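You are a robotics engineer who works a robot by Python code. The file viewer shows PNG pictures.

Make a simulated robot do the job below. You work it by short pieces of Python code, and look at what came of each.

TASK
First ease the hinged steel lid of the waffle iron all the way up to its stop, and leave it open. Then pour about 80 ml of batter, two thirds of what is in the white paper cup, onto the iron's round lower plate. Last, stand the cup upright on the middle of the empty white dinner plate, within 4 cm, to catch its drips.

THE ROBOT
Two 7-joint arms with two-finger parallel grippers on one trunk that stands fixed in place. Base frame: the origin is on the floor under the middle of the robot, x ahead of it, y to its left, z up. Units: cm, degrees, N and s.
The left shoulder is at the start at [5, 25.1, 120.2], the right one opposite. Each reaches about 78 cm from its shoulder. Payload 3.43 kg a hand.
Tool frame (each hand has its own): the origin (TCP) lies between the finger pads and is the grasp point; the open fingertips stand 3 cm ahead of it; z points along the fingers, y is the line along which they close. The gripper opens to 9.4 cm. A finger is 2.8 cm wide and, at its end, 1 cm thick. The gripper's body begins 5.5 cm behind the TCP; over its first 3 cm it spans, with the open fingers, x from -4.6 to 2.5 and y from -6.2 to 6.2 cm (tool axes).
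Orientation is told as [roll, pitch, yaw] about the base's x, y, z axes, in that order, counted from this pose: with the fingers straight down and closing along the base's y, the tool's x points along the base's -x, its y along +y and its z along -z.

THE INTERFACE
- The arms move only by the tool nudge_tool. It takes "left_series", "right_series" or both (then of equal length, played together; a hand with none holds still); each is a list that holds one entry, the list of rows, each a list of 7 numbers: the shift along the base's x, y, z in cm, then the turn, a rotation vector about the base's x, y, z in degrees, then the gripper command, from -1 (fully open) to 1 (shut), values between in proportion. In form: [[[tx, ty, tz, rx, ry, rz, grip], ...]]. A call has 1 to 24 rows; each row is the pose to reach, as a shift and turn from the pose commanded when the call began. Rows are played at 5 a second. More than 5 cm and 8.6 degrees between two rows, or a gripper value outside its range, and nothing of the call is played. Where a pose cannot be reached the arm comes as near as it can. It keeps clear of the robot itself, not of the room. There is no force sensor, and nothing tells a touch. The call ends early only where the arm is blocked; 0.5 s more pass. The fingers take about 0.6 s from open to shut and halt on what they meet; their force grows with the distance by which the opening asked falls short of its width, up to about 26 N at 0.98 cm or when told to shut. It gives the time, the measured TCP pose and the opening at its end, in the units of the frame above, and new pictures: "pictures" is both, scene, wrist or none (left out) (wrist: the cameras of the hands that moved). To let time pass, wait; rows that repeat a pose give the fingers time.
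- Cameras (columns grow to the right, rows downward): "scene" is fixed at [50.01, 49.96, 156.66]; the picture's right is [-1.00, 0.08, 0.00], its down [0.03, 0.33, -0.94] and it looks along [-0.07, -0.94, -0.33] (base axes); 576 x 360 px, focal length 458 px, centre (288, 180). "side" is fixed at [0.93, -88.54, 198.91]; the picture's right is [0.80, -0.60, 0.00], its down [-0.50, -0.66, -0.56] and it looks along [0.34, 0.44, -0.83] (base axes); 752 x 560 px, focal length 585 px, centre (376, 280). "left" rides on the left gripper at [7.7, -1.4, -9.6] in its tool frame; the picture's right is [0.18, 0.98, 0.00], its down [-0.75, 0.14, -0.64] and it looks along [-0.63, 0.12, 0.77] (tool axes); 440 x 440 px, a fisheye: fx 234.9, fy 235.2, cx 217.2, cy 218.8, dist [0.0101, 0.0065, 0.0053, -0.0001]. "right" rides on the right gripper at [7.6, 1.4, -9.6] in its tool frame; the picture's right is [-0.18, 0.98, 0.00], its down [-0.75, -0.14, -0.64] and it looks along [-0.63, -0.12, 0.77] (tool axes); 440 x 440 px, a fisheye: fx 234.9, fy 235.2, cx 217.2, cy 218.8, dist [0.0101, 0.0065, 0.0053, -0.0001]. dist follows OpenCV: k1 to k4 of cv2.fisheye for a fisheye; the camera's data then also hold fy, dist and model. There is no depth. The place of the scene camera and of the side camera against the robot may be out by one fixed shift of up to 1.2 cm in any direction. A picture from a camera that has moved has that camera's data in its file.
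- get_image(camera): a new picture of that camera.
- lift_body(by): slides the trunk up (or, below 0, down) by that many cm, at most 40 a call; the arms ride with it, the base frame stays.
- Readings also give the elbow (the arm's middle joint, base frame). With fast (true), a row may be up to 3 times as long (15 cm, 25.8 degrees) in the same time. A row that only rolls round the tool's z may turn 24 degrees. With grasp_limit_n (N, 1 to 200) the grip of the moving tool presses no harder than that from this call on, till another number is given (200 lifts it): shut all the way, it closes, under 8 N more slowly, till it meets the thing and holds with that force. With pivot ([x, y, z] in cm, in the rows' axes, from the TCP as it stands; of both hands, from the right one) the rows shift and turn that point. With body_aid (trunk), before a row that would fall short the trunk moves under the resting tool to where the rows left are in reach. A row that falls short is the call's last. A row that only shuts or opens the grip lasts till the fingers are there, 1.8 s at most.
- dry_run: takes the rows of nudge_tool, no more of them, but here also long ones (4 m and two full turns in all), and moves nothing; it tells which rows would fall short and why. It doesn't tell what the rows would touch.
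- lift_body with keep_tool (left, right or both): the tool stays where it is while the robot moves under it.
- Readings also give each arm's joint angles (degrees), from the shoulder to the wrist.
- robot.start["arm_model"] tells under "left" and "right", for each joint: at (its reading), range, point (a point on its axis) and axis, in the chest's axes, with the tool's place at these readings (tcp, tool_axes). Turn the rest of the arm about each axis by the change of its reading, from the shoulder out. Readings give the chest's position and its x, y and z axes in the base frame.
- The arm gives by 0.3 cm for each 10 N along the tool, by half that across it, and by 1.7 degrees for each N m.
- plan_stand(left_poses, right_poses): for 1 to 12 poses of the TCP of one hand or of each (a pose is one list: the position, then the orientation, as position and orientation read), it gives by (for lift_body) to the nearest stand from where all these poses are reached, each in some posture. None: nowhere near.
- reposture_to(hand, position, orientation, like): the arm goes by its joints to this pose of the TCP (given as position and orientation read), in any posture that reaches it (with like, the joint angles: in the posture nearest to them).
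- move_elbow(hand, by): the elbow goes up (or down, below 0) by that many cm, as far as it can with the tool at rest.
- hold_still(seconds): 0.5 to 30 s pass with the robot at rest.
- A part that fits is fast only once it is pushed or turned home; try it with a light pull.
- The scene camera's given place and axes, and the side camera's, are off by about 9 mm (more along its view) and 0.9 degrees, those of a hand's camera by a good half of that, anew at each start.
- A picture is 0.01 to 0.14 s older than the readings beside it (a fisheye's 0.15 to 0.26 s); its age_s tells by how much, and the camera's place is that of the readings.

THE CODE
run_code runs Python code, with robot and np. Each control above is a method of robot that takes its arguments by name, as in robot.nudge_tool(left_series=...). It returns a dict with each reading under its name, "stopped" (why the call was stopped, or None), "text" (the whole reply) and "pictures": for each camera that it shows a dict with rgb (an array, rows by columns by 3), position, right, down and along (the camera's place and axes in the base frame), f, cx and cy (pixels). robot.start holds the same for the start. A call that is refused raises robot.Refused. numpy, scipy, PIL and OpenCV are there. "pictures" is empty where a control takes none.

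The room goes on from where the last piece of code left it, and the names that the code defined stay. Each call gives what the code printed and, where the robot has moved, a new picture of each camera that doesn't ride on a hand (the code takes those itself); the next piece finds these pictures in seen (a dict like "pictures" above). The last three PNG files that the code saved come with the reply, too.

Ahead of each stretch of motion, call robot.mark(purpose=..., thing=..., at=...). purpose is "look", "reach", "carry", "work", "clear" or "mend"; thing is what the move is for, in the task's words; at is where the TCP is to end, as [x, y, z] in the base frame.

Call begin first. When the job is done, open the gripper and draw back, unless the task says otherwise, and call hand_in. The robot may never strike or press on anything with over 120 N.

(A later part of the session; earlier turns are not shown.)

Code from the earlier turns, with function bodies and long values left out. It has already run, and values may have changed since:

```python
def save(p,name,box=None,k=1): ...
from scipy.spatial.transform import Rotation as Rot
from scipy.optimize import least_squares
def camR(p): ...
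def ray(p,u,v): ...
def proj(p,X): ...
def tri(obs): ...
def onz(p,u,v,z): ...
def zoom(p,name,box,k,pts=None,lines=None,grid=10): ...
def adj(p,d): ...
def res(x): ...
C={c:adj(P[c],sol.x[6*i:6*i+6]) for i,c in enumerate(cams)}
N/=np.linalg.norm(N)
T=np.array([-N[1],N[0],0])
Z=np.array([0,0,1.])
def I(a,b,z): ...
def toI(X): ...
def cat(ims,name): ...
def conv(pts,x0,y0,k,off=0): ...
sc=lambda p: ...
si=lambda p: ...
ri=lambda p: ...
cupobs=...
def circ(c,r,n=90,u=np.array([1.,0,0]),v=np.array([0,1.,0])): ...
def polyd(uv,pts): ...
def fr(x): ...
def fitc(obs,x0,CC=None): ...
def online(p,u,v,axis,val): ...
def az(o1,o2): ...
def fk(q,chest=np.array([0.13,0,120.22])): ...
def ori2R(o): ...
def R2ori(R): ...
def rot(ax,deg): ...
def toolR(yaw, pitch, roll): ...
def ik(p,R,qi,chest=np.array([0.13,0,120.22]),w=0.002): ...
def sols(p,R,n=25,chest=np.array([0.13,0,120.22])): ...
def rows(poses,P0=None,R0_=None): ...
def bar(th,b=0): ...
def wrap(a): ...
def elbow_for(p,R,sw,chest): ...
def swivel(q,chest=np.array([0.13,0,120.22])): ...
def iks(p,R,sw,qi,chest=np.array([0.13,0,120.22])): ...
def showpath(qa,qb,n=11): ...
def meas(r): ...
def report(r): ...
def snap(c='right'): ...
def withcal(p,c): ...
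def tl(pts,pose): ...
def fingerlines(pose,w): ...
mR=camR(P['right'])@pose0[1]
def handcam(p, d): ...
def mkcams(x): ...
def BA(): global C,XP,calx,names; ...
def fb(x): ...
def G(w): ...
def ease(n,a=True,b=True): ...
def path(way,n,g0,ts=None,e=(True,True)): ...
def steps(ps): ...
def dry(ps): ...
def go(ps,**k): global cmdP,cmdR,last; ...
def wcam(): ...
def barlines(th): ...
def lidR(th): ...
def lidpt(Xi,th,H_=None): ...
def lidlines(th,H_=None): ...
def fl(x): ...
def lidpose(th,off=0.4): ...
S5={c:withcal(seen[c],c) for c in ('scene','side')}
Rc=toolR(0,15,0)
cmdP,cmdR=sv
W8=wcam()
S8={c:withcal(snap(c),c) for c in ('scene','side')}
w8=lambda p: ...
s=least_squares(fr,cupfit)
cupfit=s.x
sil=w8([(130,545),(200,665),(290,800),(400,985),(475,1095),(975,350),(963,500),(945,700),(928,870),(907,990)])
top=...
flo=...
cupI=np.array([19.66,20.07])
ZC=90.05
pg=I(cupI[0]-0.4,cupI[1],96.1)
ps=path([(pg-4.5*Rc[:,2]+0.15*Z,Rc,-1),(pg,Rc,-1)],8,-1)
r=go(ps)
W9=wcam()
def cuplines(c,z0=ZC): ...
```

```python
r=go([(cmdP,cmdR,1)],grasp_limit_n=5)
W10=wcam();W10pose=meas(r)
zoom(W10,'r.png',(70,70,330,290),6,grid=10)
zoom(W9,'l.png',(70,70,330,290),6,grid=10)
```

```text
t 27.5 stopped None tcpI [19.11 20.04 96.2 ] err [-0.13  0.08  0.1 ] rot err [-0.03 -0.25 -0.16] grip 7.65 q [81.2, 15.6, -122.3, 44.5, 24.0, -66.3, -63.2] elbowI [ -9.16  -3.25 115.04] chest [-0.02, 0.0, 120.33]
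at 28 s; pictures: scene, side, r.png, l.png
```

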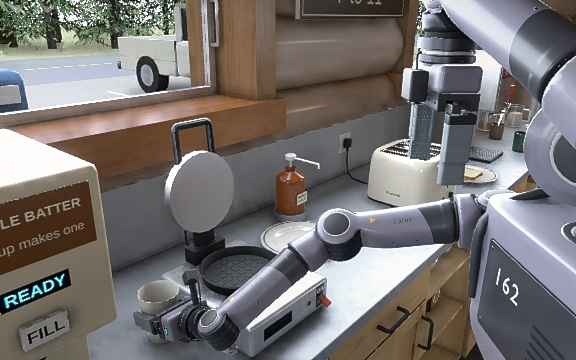

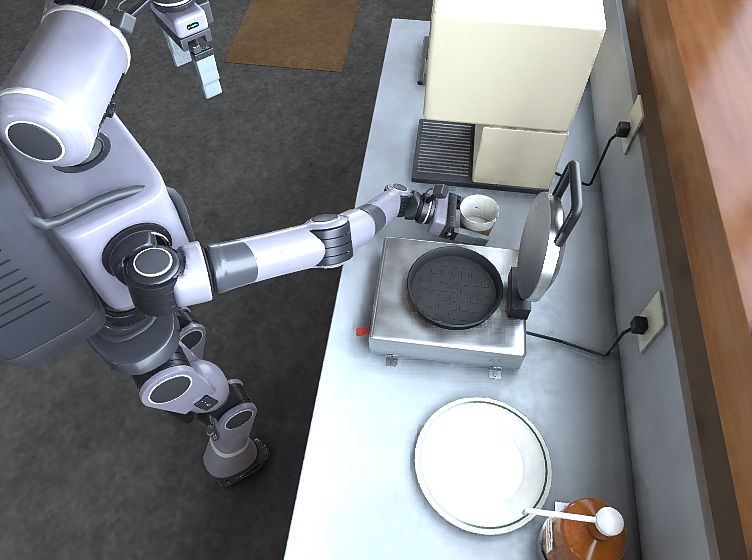

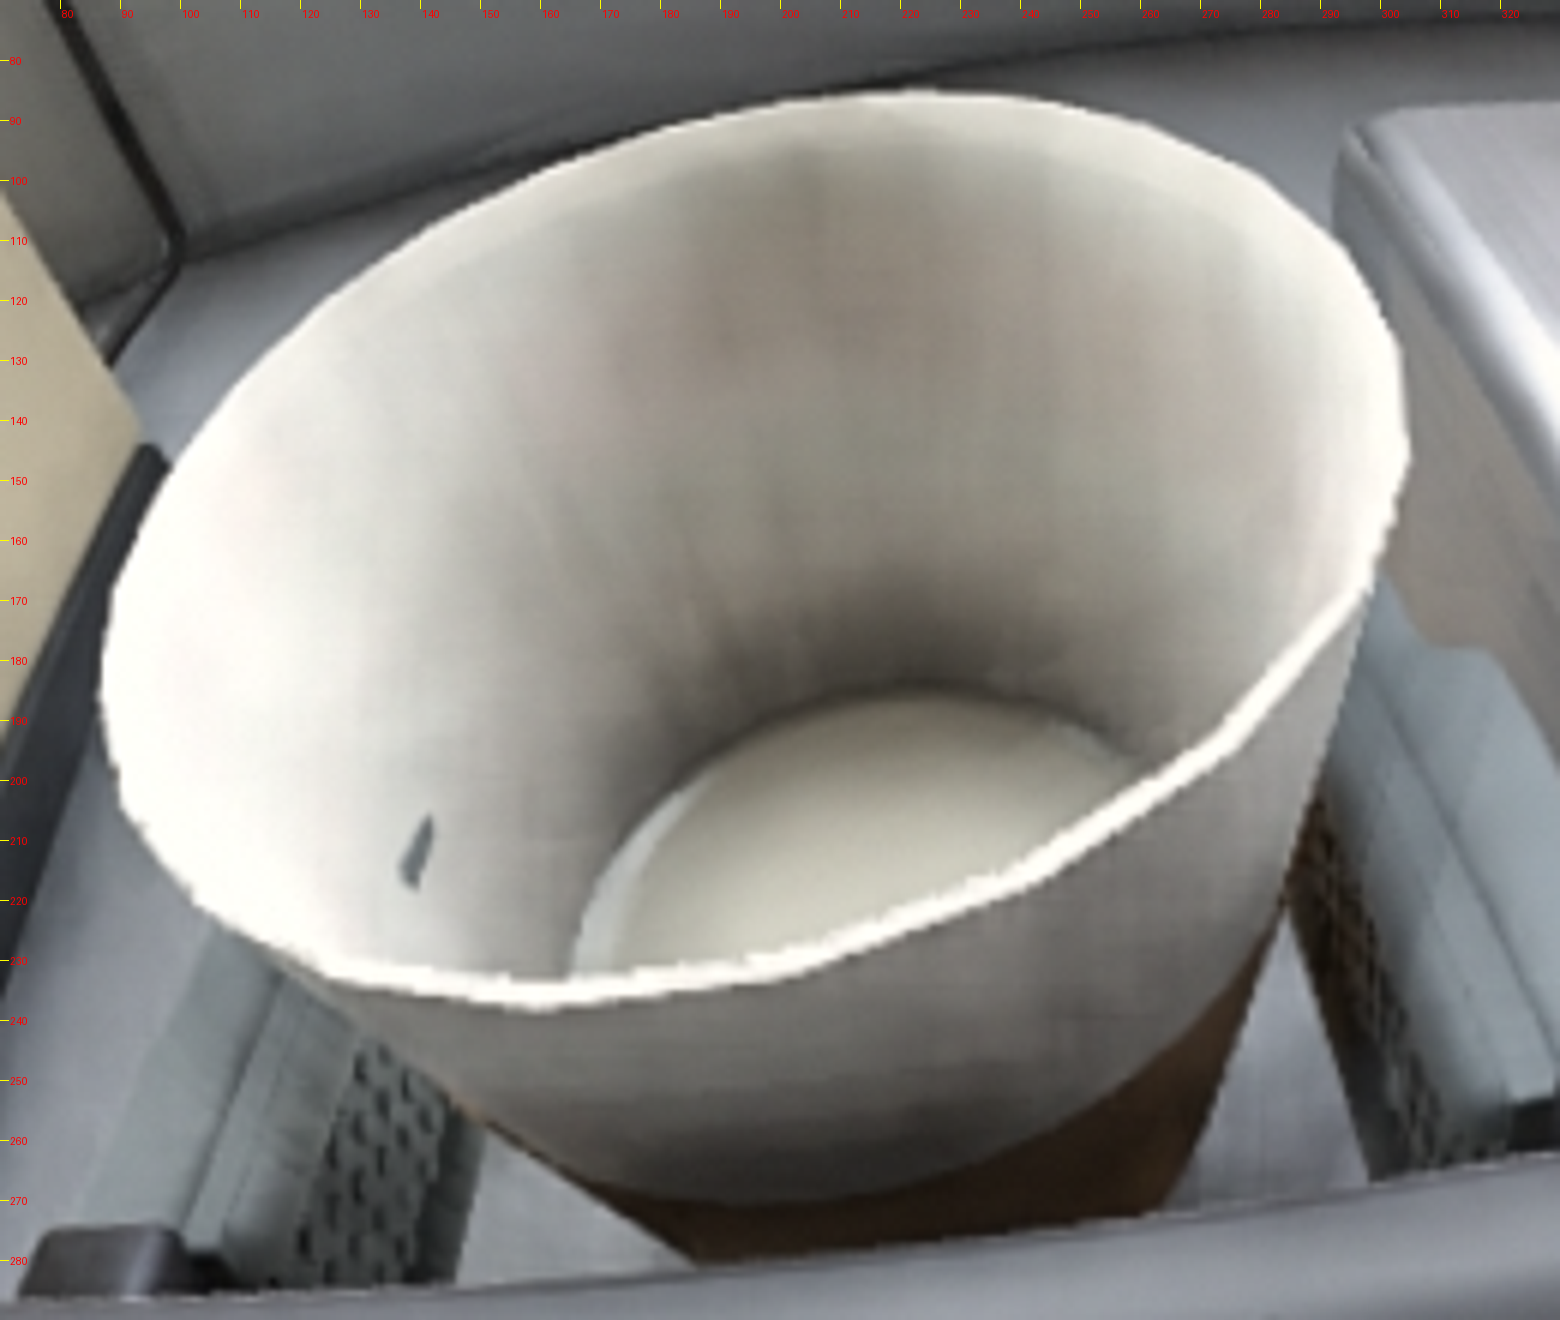

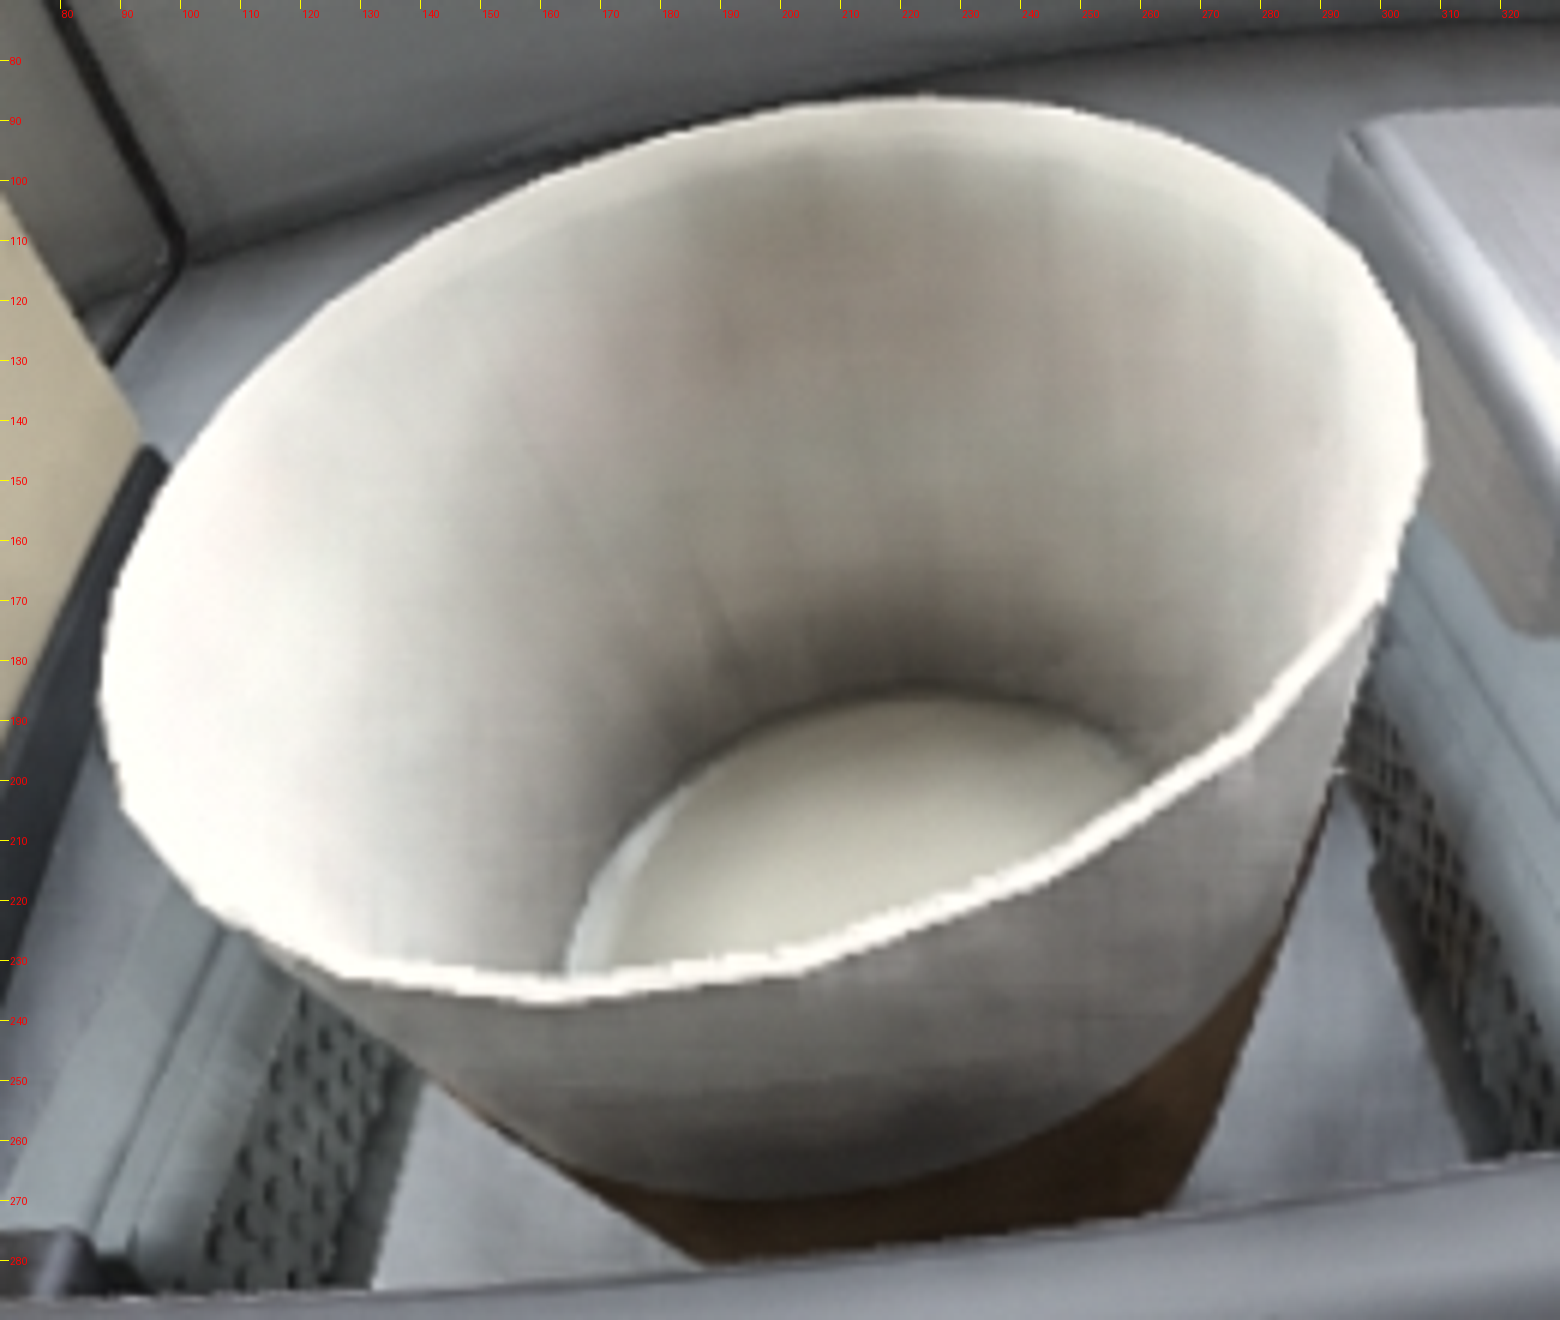

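```python
c6=lambda p:np.array(conv(p,70,70,6))
rim9=c6([(102,700),(118,585),(175,465),(330,302),(540,180),(780,107),(925,95),(1060,107),(1270,183),(1360,255),(1415,350),(1428,460),(1385,590),(1250,752),(1055,878),(800,972),(560,1005),(340,980),(200,905),(122,805)])
liq9=c6([(567,960),(590,890),(630,835),(700,770),(780,722),(860,698),(930,694),(1020,705),(1090,730),(1135,760)])
st9=c6([(570,1165),(680,1192),(790,1197),(930,1178),(1060,1128),(1170,1055),(1250,965)])
RO=4.34;SL=0.123
f=lambda x:polyd(proj(W9,circ(x[:3],RO)),rim9)
s=least_squares(f,I(*cupI,101.1));print(toI(s.x),np.std(s.fun));rc9=s.x
for wall in (0.1,0.2,0.3):
    f=lambda x:polyd(proj(W9,circ(rc9-x[0]*Z,RO-wall-SL*x[0])),liq9)
    s=least_squares(f,[6.5]);print('wall',wall,'depth',s.x,s.fun)
f=lambda x:polyd(proj(W9,circ(rc9-x[0]*Z,x[1])),liq9)
s=least_squares(f,[6.5,3.4]);print(s.x,s.fun);lq=s.x
f=lambda x:polyd(proj(W9,circ(rc9-x[0]*Z,x[1])),st9)
s=least_squares(f,[3,4.0]);print('sleeve top',s.x,s.fun)
def vol(th,head,Rt,Hi,sl=SL):
    # liquid under a level plane 'head' cm above the lip, at tilt th
    h=np.linspace(0,Hi,600);r=Rt-sl*h;t=np.radians(th)
    # point: depth h below rim, offset u toward lip. height rel. lip = -h cos t + (Rt-u) sin t
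    u0=Rt-(head+h*np.cos(t))/np.sin(t);c=np.clip(u0/r,-1,1)
    return np.trapezoid(r*r*(np.arccos(c)-c*np.sqrt(1-c*c)),h) if hasattr(np,'trapezoid') else np.trapz(r*r*(np.arccos(c)-c*np.sqrt(1-c*c)),h)
def volup(d,Rt,Hi,sl=SL):
    r1=Rt-sl*d;r0=Rt-sl*Hi;return np.pi*(Hi-d)*(r0*r0+r0*r1+r1*r1)/3
for Rt,Hi in ((4.24,10.9),(4.24,10.6),(4.15,10.7)):
    print(Rt,Hi,'upright',[round(volup(d,Rt,Hi)) for d in (6.4,6.6,6.8,7.0)],'tilt',[(th,round(vol(th,0,Rt,Hi)),round(vol(th,0.3,Rt,Hi))) for th in (50,54,58,62,66,68,70,72,74,76)])
```

```text
[ 19.64  20.1  100.97] 0.2876780741036222
wall 0.1 depth [6.66] [ 0.67  1.    0.35  0.05  0.4   0.27 -0.35 -0.68 -0.7  -1.07]
wall 0.2 depth [6.55] [ 1.08  1.14  0.33 -0.11  0.18  0.06 -0.52 -0.7  -0.57 -0.74]
wall 0.3 depth [6.44] [ 1.48  1.32  0.3  -0.28 -0.06 -0.18 -0.71 -0.74 -0.41 -0.41]
[6.63 3.4 ] [ 0.78  1.04  0.34  0.01  0.34  0.22 -0.39 -0.69 -0.67 -0.98]
sleeve top [3.23 3.95] [ 0.33 -0.24 -0.41  0.08  0.22  0.3  -0.28]
4.24 10.9 upright [143, 136, 128, 121] tilt [(50, 209, 229), (54, 181, 202), (58, 149, 171), (62, 116, 138), (66, 85, 106), (68, 71, 90), (70, 57, 76), (72, 45, 62), (74, 33, 49), (76, 23, 37)]
4.24 10.6 upright [135, 128, 120, 113] tilt [(50, 201, 221), (54, 173, 194), (58, 142, 163), (62, 110, 131), (66, 80, 100), (68, 67, 86), (70, 54, 72), (72, 42, 59), (74, 31, 47), (76, 21, 36)]
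4.15 10.7 upright [130, 123, 116, 109] tilt [(50, 197, 216), (54, 171, 191), (58, 141, 162), (62, 110, 131), (66, 81, 100), (68, 67, 86), (70, 54, 72), (72, 42, 59), (74, 31, 47), (76, 22, 36)]
at 28 s; pictures: none, as the robot has not moved
```

```python
RT=4.24;HI=10.45
print(volup(6.66,RT,HI),[(th,round(vol(th,0,RT,HI))) for th in range(58,78,2)])
rimT=Rc.T@(I(19.65,20.08,101.05)-I(19.15,20.06,96.15)); axT=Rc.T@Z
print('rim in tool',rimT,axT)
psi=10;AX=rot(Z,psi)@N;D=np.cross(AX,Z);lipT=rimT+4.3*(Rc.T@D)
e1=Rc.T@N;e2=Rc.T@T
cloud=[circ(rimT-h*axT,4.35-SL*h,36,e1,e2) for h in np.linspace(0,11.05,12)]
def boxp(x,y,z,n=5): return np.array([[a,b,c] for a in np.linspace(*x,n) for b in np.linspace(*y,n) for c in np.linspace(*z,n)])
cloud+= [boxp((-1.4,1.4),(s*3.8,s*4.9),(1,3)) for s in (1,-1)]+[boxp((-1.6,1.6),(s*3.8,s*5.5),(-5.5,1.3)) for s in (1,-1)]+[boxp((-4.6,2.5),(-6.2,6.2),(-8.5,-5.5),7),boxp((-4.6,3),(-5.5,5.5),(-12,-8.5)),boxp((-4.5,4.5),(-4.5,4.5),(-23,-12)),boxp((5.7,9.7),(-0.6,3.4),(-12,-8))]
lab=np.concatenate([[i]*len(c) for i,c in enumerate(cloud)]);cloud=np.vstack(cloud)
def clear(p,R):
    X=toI(tl(cloud,(p,R)));rr=np.hypot(X[:,0]-15.33,X[:,1])
    d1=np.hypot(np.maximum(0,np.abs(rr-9.4)-0.4),np.maximum(0,X[:,2]-99.8))
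    d2=np.where(rr<9,X[:,2]-98.8,99)
    d3=np.linalg.norm(np.c_[np.maximum(0,np.abs(X[:,0]-14.6)-15.5),np.maximum(0,np.abs(X[:,1])-12.7),np.maximum(0,X[:,2]-96.9)],axis=1)
    d4=np.linalg.norm(np.c_[np.maximum(0,np.abs(X[:,0]-29.5)-3.3),np.maximum(0,np.abs(X[:,1])-10),np.maximum(0,X[:,2]-133)],axis=1)
    d=np.min([d1,d2,d3,d4],axis=0);i=d.argmin();return round(float(d[i]),1),int(lab[i]),int(np.argmin([d1[i],d2[i],d3[i],d4[i]]))
def pourpose(th,lipI):
    R=rot(AX,th)@Rc;return (I(*lipI)-R@lipT,R,1)
def lipat(th): return (15.3,float(np.interp(th,[40,58,75],[2.0,1.2,1.2])),float(np.interp(th,[0,30,45,58,66,75],[112.5,110.5,108.5,106.2,105.0,104.6])))
for th in (0,30,45,52,58,62,66,70,75,78):
    p,R,_=pourpose(th,lipat(th));print(th,lipat(th),toI(p),clear(p,R))
ps=path([(I(19.0,20.0,100),Rc,1),(I(17.8,17.5,106.5),Rc,1),(I(15.6,12,109),rot(AX,18)@Rc,1),pourpose(52,lipat(52))],22,1,ts=[0,5,12,19,36])
for p,R,g in ps: print(toI(p),round(np.degrees(np.arccos((R@axT)[2]))),clear(p,R))
print(steps(ps),dry(ps[::2]+[pourpose(t,lipat(t)) for t in (52,60,70,78)]))
```

```text
121.20674574766527 [(58, 138), (60, 122), (62, 107), (64, 92), (66, 78), (68, 65), (70, 52), (72, 41), (74, 30), (76, 21)]
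rim in tool [ 4.86 -0.02 -0.79] [ 0.97  0.   -0.26]
0 (15.3, 2.0, 112.5) [ 14.05   6.21 107.6 ] (1.7, 11, 0)
30 (15.3, 2.0, 110.5) [ 13.73   8.05 108.44] (1.8, 11, 0)
45 (15.3, 1.7777777777777777, 108.5) [ 13.67   8.14 108.12] (1.9, 11, 0)
52 (15.3, 1.4666666666666668, 107.26153846153846) [ 13.67   7.83 107.69] (2.1, 11, 0)
58 (15.3, 1.2, 106.2) [ 13.69   7.49 107.31] (2.0, 16, 0)
62 (15.3, 1.2, 105.6) [ 13.7    7.39 107.16] (2.0, 16, 0)
66 (15.3, 1.2, 105.0) [ 13.73   7.27 107.  ] (1.9, 16, 0)
70 (15.3, 1.2, 104.82222222222222) [ 13.75   7.12 107.25] (2.2, 16, 0)
75 (15.3, 1.2, 104.6) [ 13.79   6.89 107.55] (2.4, 12, 0)
78 (15.3, 1.2, 104.6) [ 13.82   6.73 107.85] (2.6, 14, 0)
code33:25: RuntimeWarning: invalid value encountered in arccos
  for p,R,g in ps: print(toI(p),round(np.degrees(np.arccos((R@axT)[2]))),clear(p,R))
Traceback (most recent call last):
  File "code33", line 25, in <module>
    for p,R,g in ps: print(toI(p),round(np.degrees(np.arccos((R@axT)[2]))),clear(p,R))
                                  ~~~~~^^^^^^^^^^^^^^^^^^^^^^^^^^^^^^^^^^^
ValueError: cannot convert float NaN to integer
at 28 s; pictures: none, as the robot has not moved
```

```python
def tilt(R,ax=None): return float(np.degrees(np.arccos(np.clip((R@(axT if ax is None else ax))[2],-1,1))))
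for p,R,g in ps: print(toI(p),round(tilt(R)),clear(p,R))
print(steps(ps),dry(ps[::2]+[pourpose(t,lipat(t)) for t in (52,60,70,78)]))
```

```text
[19.25 20.07 96.6 ] 0 (1.2, 16, 2)
[19.22 20.06 97.29] 0 (1.2, 16, 2)
[19.16 20.05 98.19] 0 (1.1, 16, 2)
[19.07 20.02 99.29] 0 (1.1, 16, 2)
[ 18.93  19.94 100.65] 0 (1.3, 16, 2)
[ 18.7   19.53 102.44] 0 (2.6, 16, 2)
[ 18.36  18.77 104.44] 0 (3.4, 11, 2)
[ 17.93  17.79 106.16] 0 (3.8, 11, 2)
[ 17.36  16.45 107.3 ] 4 (4.2, 11, 2)
[ 16.56  14.42 108.31] 10 (3.4, 11, 0)
[ 15.83  12.54 108.92] 15 (2.8, 11, 0)
[ 15.38  11.51 109.  ] 20 (2.6, 11, 0)
[ 15.01  10.67 108.99] 25 (2.4, 11, 0)
[ 14.67   9.93 108.95] 29 (2.4, 11, 0)
[ 14.37   9.3  108.88] 33 (2.3, 11, 0)
[ 14.14   8.8  108.77] 37 (2.2, 11, 0)
[ 13.95   8.41 108.62] 41 (2.2, 11, 0)
[ 13.83   8.15 108.43] 44 (2.1, 11, 0)
[ 13.74   7.98 108.23] 46 (2.1, 11, 0)
[ 13.7    7.88 108.03] 49 (2.1, 11, 0)
[ 13.68   7.84 107.84] 51 (2.0, 11, 0)
[ 13.67   7.83 107.69] 52 (2.1, 11, 0)
(np.float64(2.3972393132416703), np.float64(5.754370835634952)) every row is in reach
at 28 s; pictures: scene, side
```

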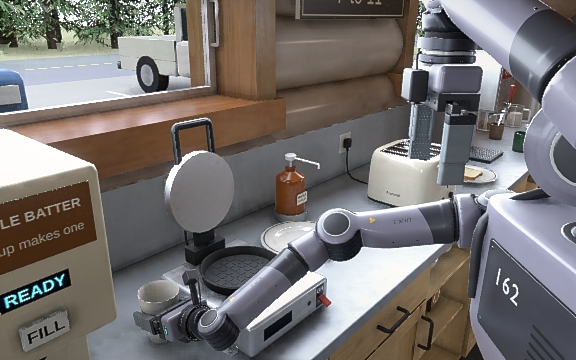

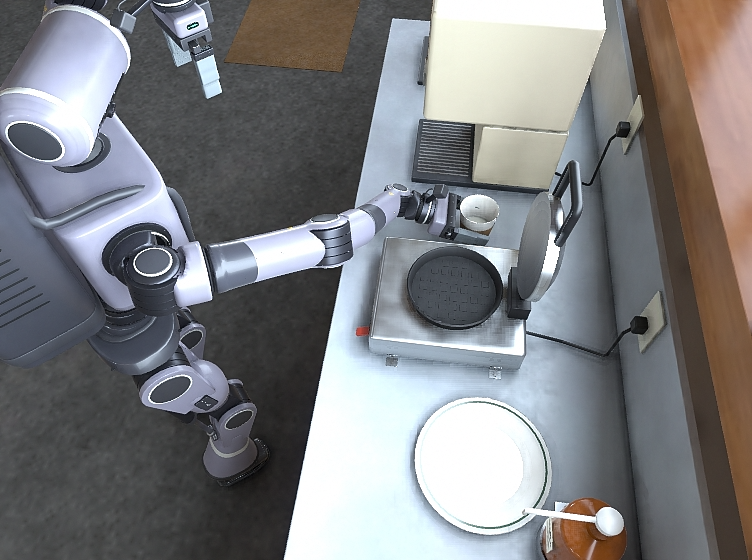

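```python
robot.mark(purpose='carry',thing='white paper cup of batter',at=[float(x) for x in ps[-1][0]])
r=go(ps)
W11=wcam();W11pose=meas(r)
def level_curve(rimc,ax,zl,Rt=None,Hi=None):
    # curve where plane z=zl meets the inner wall / floor
    Rt=Rt or RT;Hi=Hi or HI
    u=-Z+(Z@ax)*ax;u/=np.linalg.norm(u);v=np.cross(ax,u);out=[]
    for ph in np.linspace(-np.pi,np.pi,241):
        e=np.cos(ph)*u+np.sin(ph)*v;A=rimc+Rt*e;B=-ax-SL*e;h=(zl-A[2])/B[2]
        out.append(A+np.clip(h,0,Hi)*B)
    return np.array(out)
from scipy.optimize import brentq
def cupov(pose,V):
    rc=tl(rimT,pose)[0];ax=pose[1]@axT;th=tilt(pose[1])
    hd=brentq(lambda h:vol(th,h,RT,HI)-V,-10,5);zl=rc[2]-RT*np.sin(np.radians(th))+hd
    u=np.cross(ax,N);u/=np.linalg.norm(u)
    return [(circ(rc,4.34,90,u,np.cross(ax,u)),(255,0,0)),(level_curve(rc,ax,zl),(0,0,255))]
zoom(W11,'r.png',(0,0,440,320),3.5,lines=cupov(W11pose,120),grid=20)
```

```text
t 32.2 stopped None tcpI [ 13.65   7.77 107.63] err [-0.06 -0.02 -0.06] rot err [-0.02 -0.07 -0.  ] grip 7.49 q [97.9, 59.8, -113.3, 107.5, 11.6, -71.9, -23.1] elbowI [ -4.77 -25.   121.68] chest [0.04, -0.1, 119.96]
at 33 s; pictures: scene, side, r.png
```

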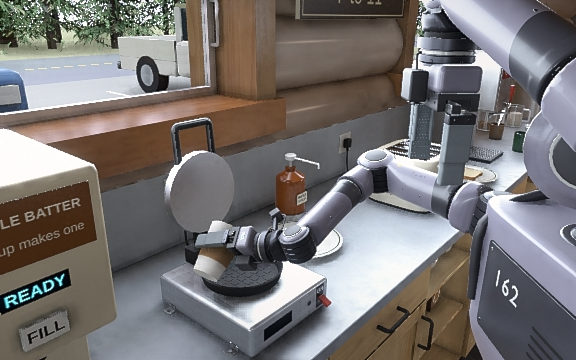

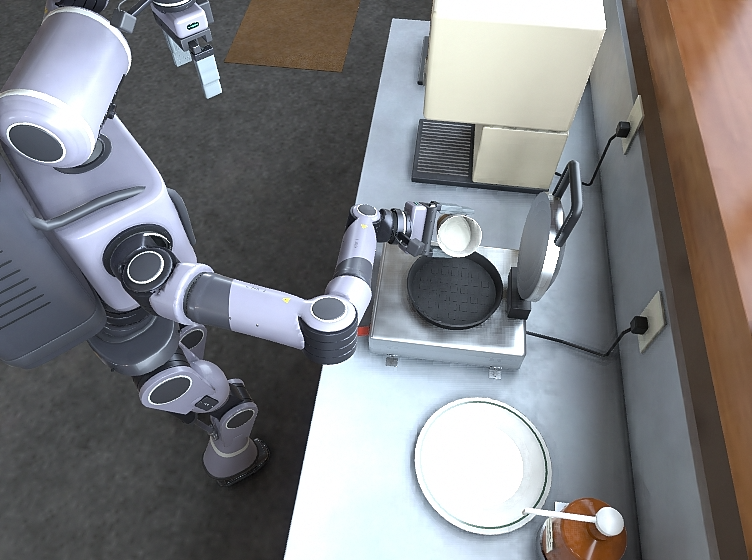

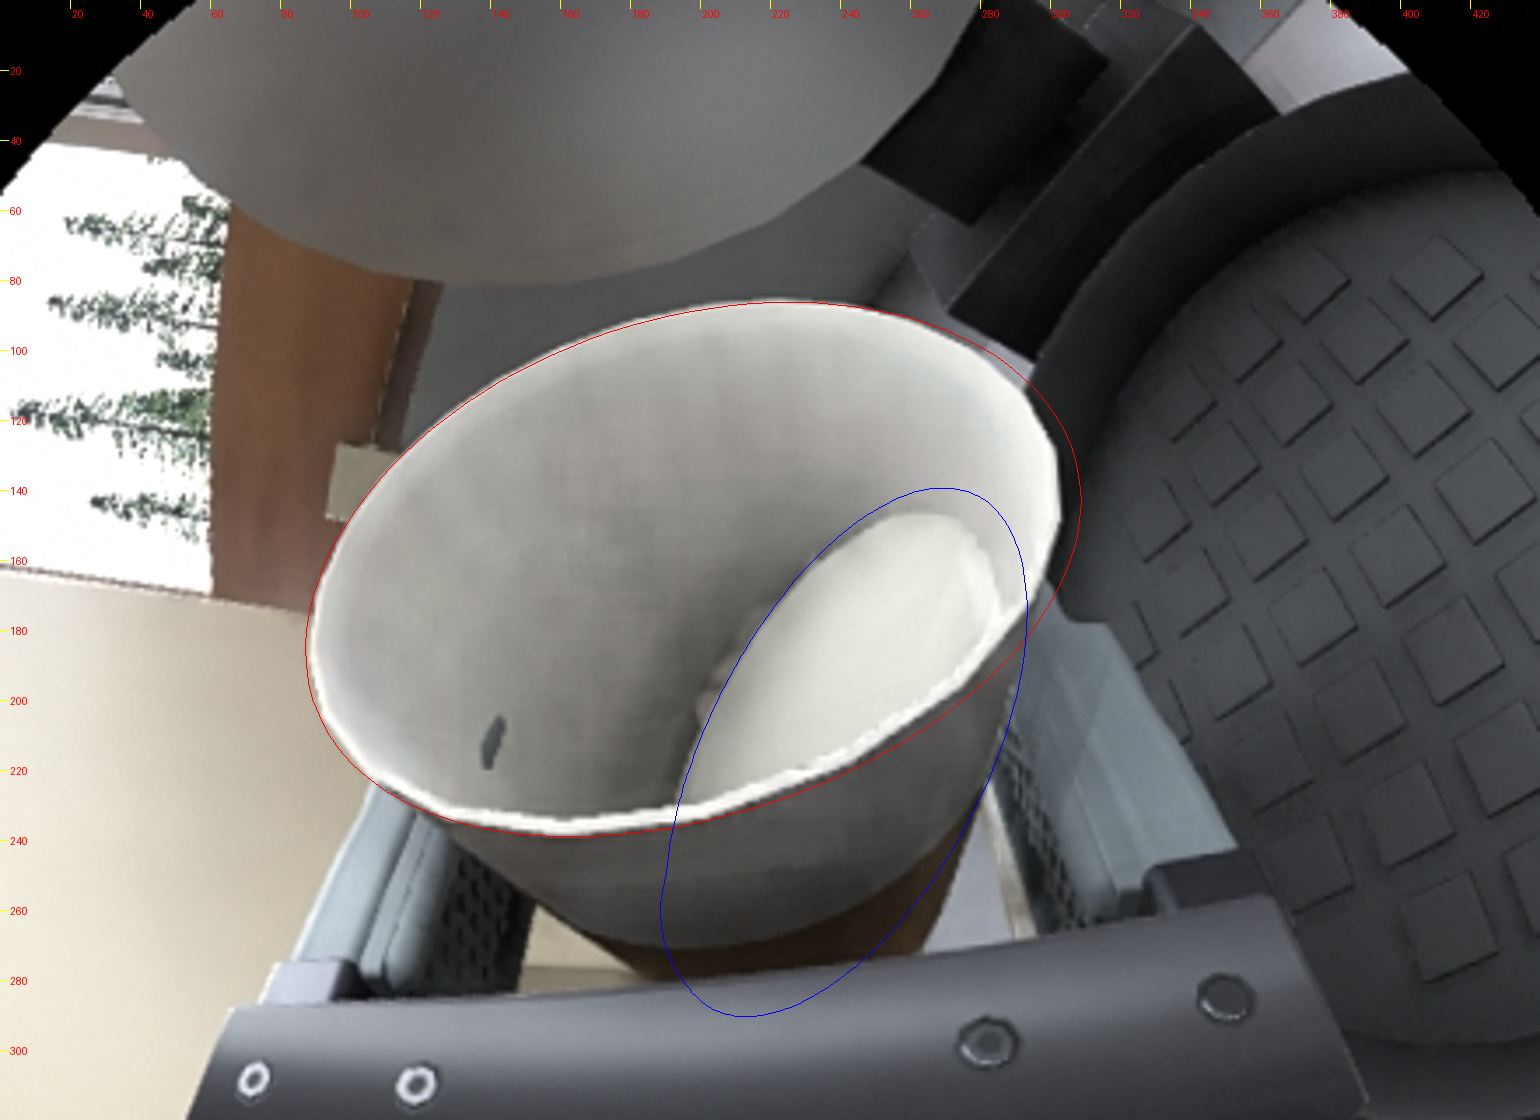

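```python
W12=wcam()
zoom(W12,'r.png',(70,70,330,290),6,grid=10)
zoom(withcal(snap('side'),'side'),'f.png',(400,195,510,335),8,lines=cupov(W11pose,120))
```

```text
at 33 s; pictures: r.png, f.png
```

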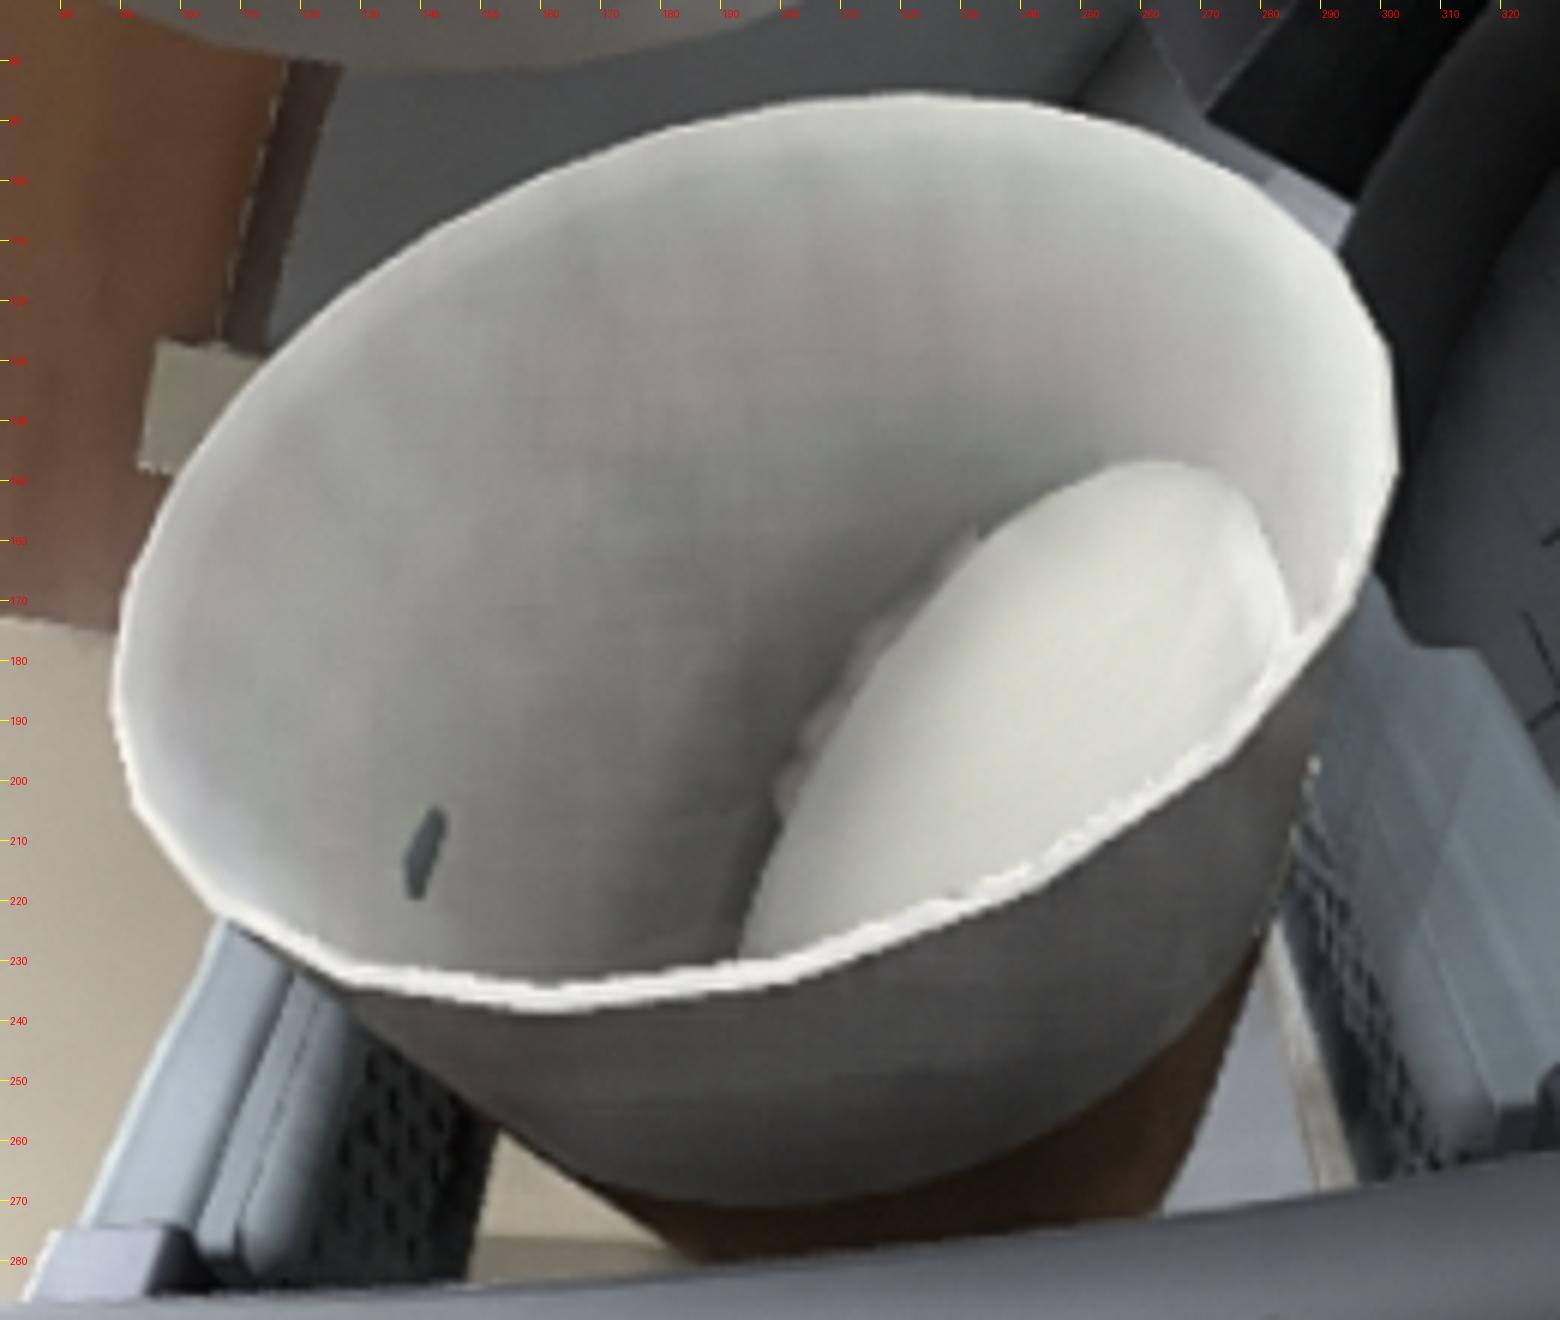

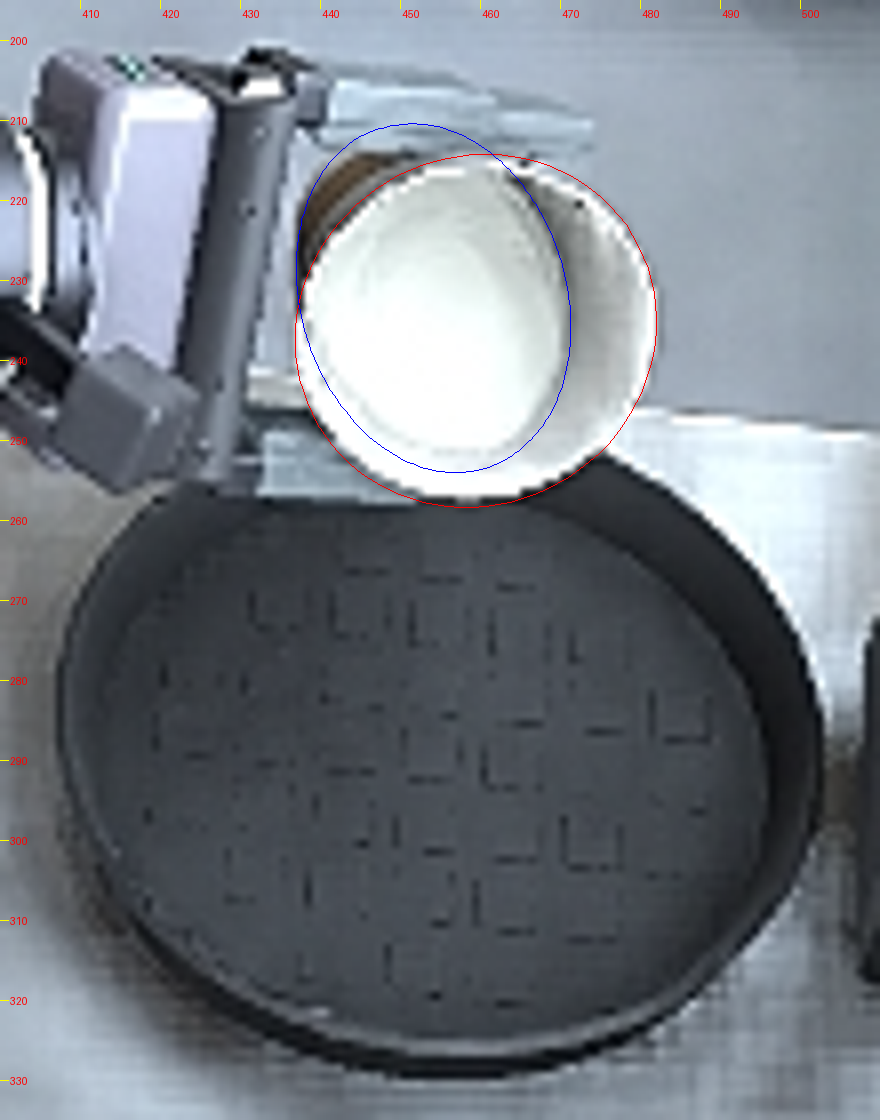

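```python
# camera in tool frame (calibrated), so that fits do not depend on reading noise
def toolcam(p):
    q=dict(p);Rd=Rot.from_rotvec(np.radians(calx[21:24])).as_matrix()
    q['position']=np.array([7.6,1.37,-9.6])+calx[18:21]
    for i,a in enumerate(['right','down','along']): q[a]=Rd@mR[i]
    return q
def toolrot(p): return camR(p).T@camR(toolcam(p))
rim12=c6([(110,700),(130,580),(182,468),(330,308),(540,180),(780,103),(920,91),(1060,106),(1255,183),(1340,255),(1390,345),(1400,465),(1362,592),(1232,755),(1040,888),(790,982),(555,1013),(345,985),(215,915),(130,800)])
st12=c6([(570,1172),(680,1200),(790,1205),(930,1183),(1060,1130),(1170,1055),(1250,960)])
sil12=c6([(330,990),(450,1085),(560,1170),(690,1258),(1340,640),(1305,790),(1255,955),(1175,1185)])
liq12=c6([(738,955),(760,880),(800,790),(860,685),(930,595),(1000,530),(1080,480),(1150,460),(1215,472),(1255,515),(1280,580),(1292,625)])
sil9=c6([(330,992),(450,1087),(560,1168),(690,1256),(1368,650),(1325,800),(1265,965),(1178,1185)])
def cupframe(x):
    Rr=Rot.from_rotvec(np.radians([0,x[3],x[4]])).as_matrix();return x[:3],Rr@axT,Rr@e1,Rr@e2
def fitcup(p,rim,st,sil,hs=None):
    tc=toolcam(p)
    def f(x):
        c,ax,u,v=cupframe(x);k=x[5]
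        r=polyd(proj(tc,circ(c,RO,90,u*x[6],v*k)),rim)+polyd(proj(tc,circ(c-x[7]*ax,RO-SL*x[7],90,u*x[6],v*k)),st)
        for uv in sil:
            o,d=ray(tc,*uv);M=np.array([u/x[6],v/k,ax]);oo=M@(o-c);dd=M@d
            ts_=np.linspace(3,20,800);X=oo+np.outer(ts_,dd);r.append(20*np.min(np.hypot(X[:,0],X[:,1])-(RO+SL*X[:,2])))
        r.append((x[6]-1)/0.005)
        if hs: r.append((x[7]-hs)/0.01)
        else: r.append((k-1)/0.002)
        return r
    s=least_squares(f,[*rimT,0,0,1,1,3.2]);return s.x,np.std(s.fun)
x9,e=fitcup(W9,rim9,st9,sil9);print(x9,e,'tilt',tilt(toolrot(W9),cupframe(x9)[1]))
x12,e=fitcup(W12,rim12,st12,sil12,x9[7]);print(x12,e,'tilt',tilt(toolrot(W12),cupframe(x12)[1]))
def wallpts(p,x,uvs,wall=0.1):
    tc=toolcam(p);c,ax,u,v=cupframe(x);M=np.array([u/x[6],v/x[5],ax]);out=[]
    for uv in uvs:
        o,d=ray(tc,*uv);oo=M@(o-c);dd=M@d;r0=RO-wall+SL*oo[2];r1=SL*dd[2]
        t=max(np.roots([dd[0]**2+dd[1]**2-r1*r1,2*(oo[0]*dd[0]+oo[1]*dd[1]-r0*r1),oo[0]**2+oo[1]**2-r0*r0]).real)
        out.append(o+t*d)
    return np.array(out)
def readvol(p,x,uvs,wall=0.1,Hi=None):
    Rt=toolrot(p);c,ax,u,v=cupframe(x);th=tilt(Rt,ax)
    X=wallpts(p,x,uvs,wall);zl=((X-c)@Rt.T)[:,2]+(RO-wall)*x[5]*np.sin(np.radians(th))
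    return th,zl,((X-c)@ax),[round(vol(th,h,RO-wall,Hi or HI)) for h in zl]
for wall in (0.1,0.2,0.3):
    print(wall,*readvol(W12,x12,liq12,wall),sep='\n   ')
    print('   upright depth',(wallpts(W9,x9,liq9,wall)-x9[:3])@cupframe(x9)[1])
```

```text
[ 4.8  -0.06 -0.84  0.02  0.31  1.    1.    3.32] 0.3954634375295588 tilt 0.19596599851250807
[ 4.86 -0.07 -0.96 -0.1   0.13  0.95  1.    3.32] 0.5772033340196584 tilt 52.226522472502424
0.1
   52.226522472502424
   [-1.05 -1.05 -1.11 -1.15 -1.19 -1.23 -1.25 -1.25 -1.25 -1.3  -1.37 -1.37]
   [-9.33 -8.62 -7.69 -6.45 -5.29 -4.36 -3.49 -2.89 -2.52 -2.49 -2.66 -2.74]
   [115, 115, 112, 109, 107, 105, 104, 104, 103, 101, 97, 97]
   upright depth [-6.69 -6.66 -6.71 -6.72 -6.68 -6.67 -6.71 -6.72 -6.7  -6.73]
0.2
   52.226522472502424
   [-1.07 -1.07 -1.12 -1.16 -1.2  -1.24 -1.25 -1.23 -1.2  -1.22 -1.24 -1.17]
   [-9.2  -8.51 -7.59 -6.36 -5.21 -4.27 -3.39 -2.79 -2.39 -2.33 -2.44 -2.46]
   [111, 111, 108, 105, 103, 102, 101, 102, 103, 103, 102, 105]
   upright depth [-6.53 -6.53 -6.6  -6.63 -6.58 -6.58 -6.61 -6.61 -6.57 -6.58]
0.3
   52.226522472502424
   [-1.08 -1.08 -1.14 -1.18 -1.22 -1.24 -1.24 -1.21 -1.15 -1.13 -1.07 -0.9 ]
   [-9.07 -8.39 -7.48 -6.27 -5.12 -4.18 -3.3  -2.68 -2.26 -2.16 -2.2  -2.1 ]
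   [107, 107, 104, 102, 100, 98, 99, 100, 103, 105, 107, 117]
   upright depth [-6.37 -6.4  -6.49 -6.53 -6.49 -6.48 -6.51 -6.49 -6.44 -6.42]
at 33 s; pictures: none, as the robot has not moved
```

```python
ps=[pourpose(t,lipat(t)) for t in 52+18*ease(14,False,True)]
robot.mark(purpose='work',thing='pour batter onto the round lower plate',at=[float(x) for x in pourpose(72,lipat(72))[0]])
r=go(ps,pictures='both')
W13=handcam(r['pictures']['right'],calx[18:24]);W13pose=meas(r);S13=withcal(r['pictures']['side'],'side')
zoom(W13,'r.png',(0,0,440,320),3.5,grid=20)
zoom(S13,'f.png',(400,195,510,335),7)
```

```text
t 35.7 stopped None tcpI [ 13.79   7.22 107.26] err [0.1  0.05 0.01] rot err [-0.17  0.27  0.06] grip 7.49 q [92.9, 64.5, -109.3, 109.2, 4.6, -66.2, -5.9] elbowI [ -5.49 -27.34 120.21] chest [0.03, -0.09, 119.96]
Traceback (most recent call last):
  File "code38", line 5, in <module>
    W13=handcam(r['pictures']['right'],calx[18:24]);W13pose=meas(r);S13=withcal(r['pictures']['side'],'side')
                                                                                ~~~~~~~~~~~~~^^^^^^^^
KeyError: 'side'
at 36 s; pictures: scene, side
```

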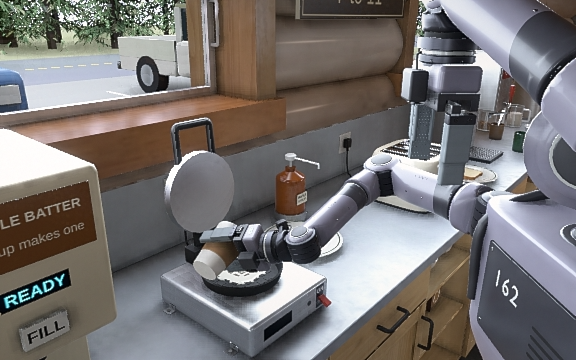

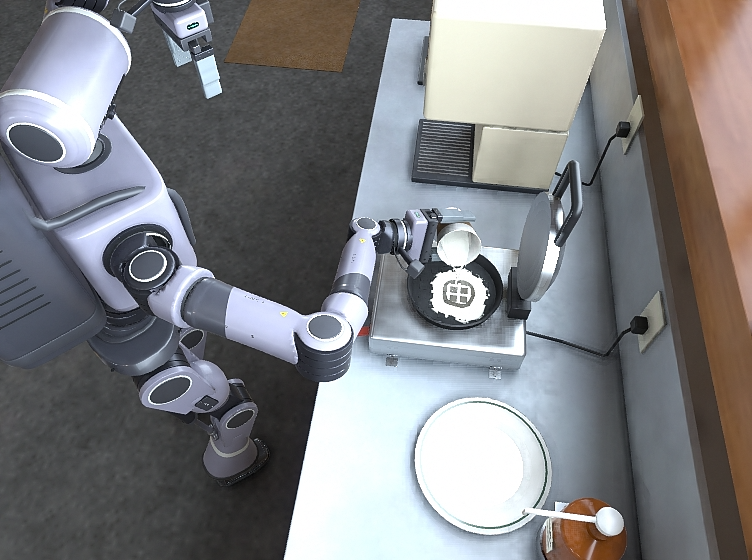

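```python
W14=wcam();S14=withcal(snap('side'),'side')
cat([zoom(W13,None,(160,40,440,320),3,grid=20),zoom(W14,None,(160,40,440,320),3,grid=20)],'l.png')
zoom(W14,'r.png',(70,70,330,290),6,grid=10)
cat([zoom(withcal(seen['side'],'side'),None,(400,195,510,335),7),zoom(S14,None,(400,195,510,335),7)],'f.png')
```

```text
at 40 s; pictures: l.png, r.png, f.png
```

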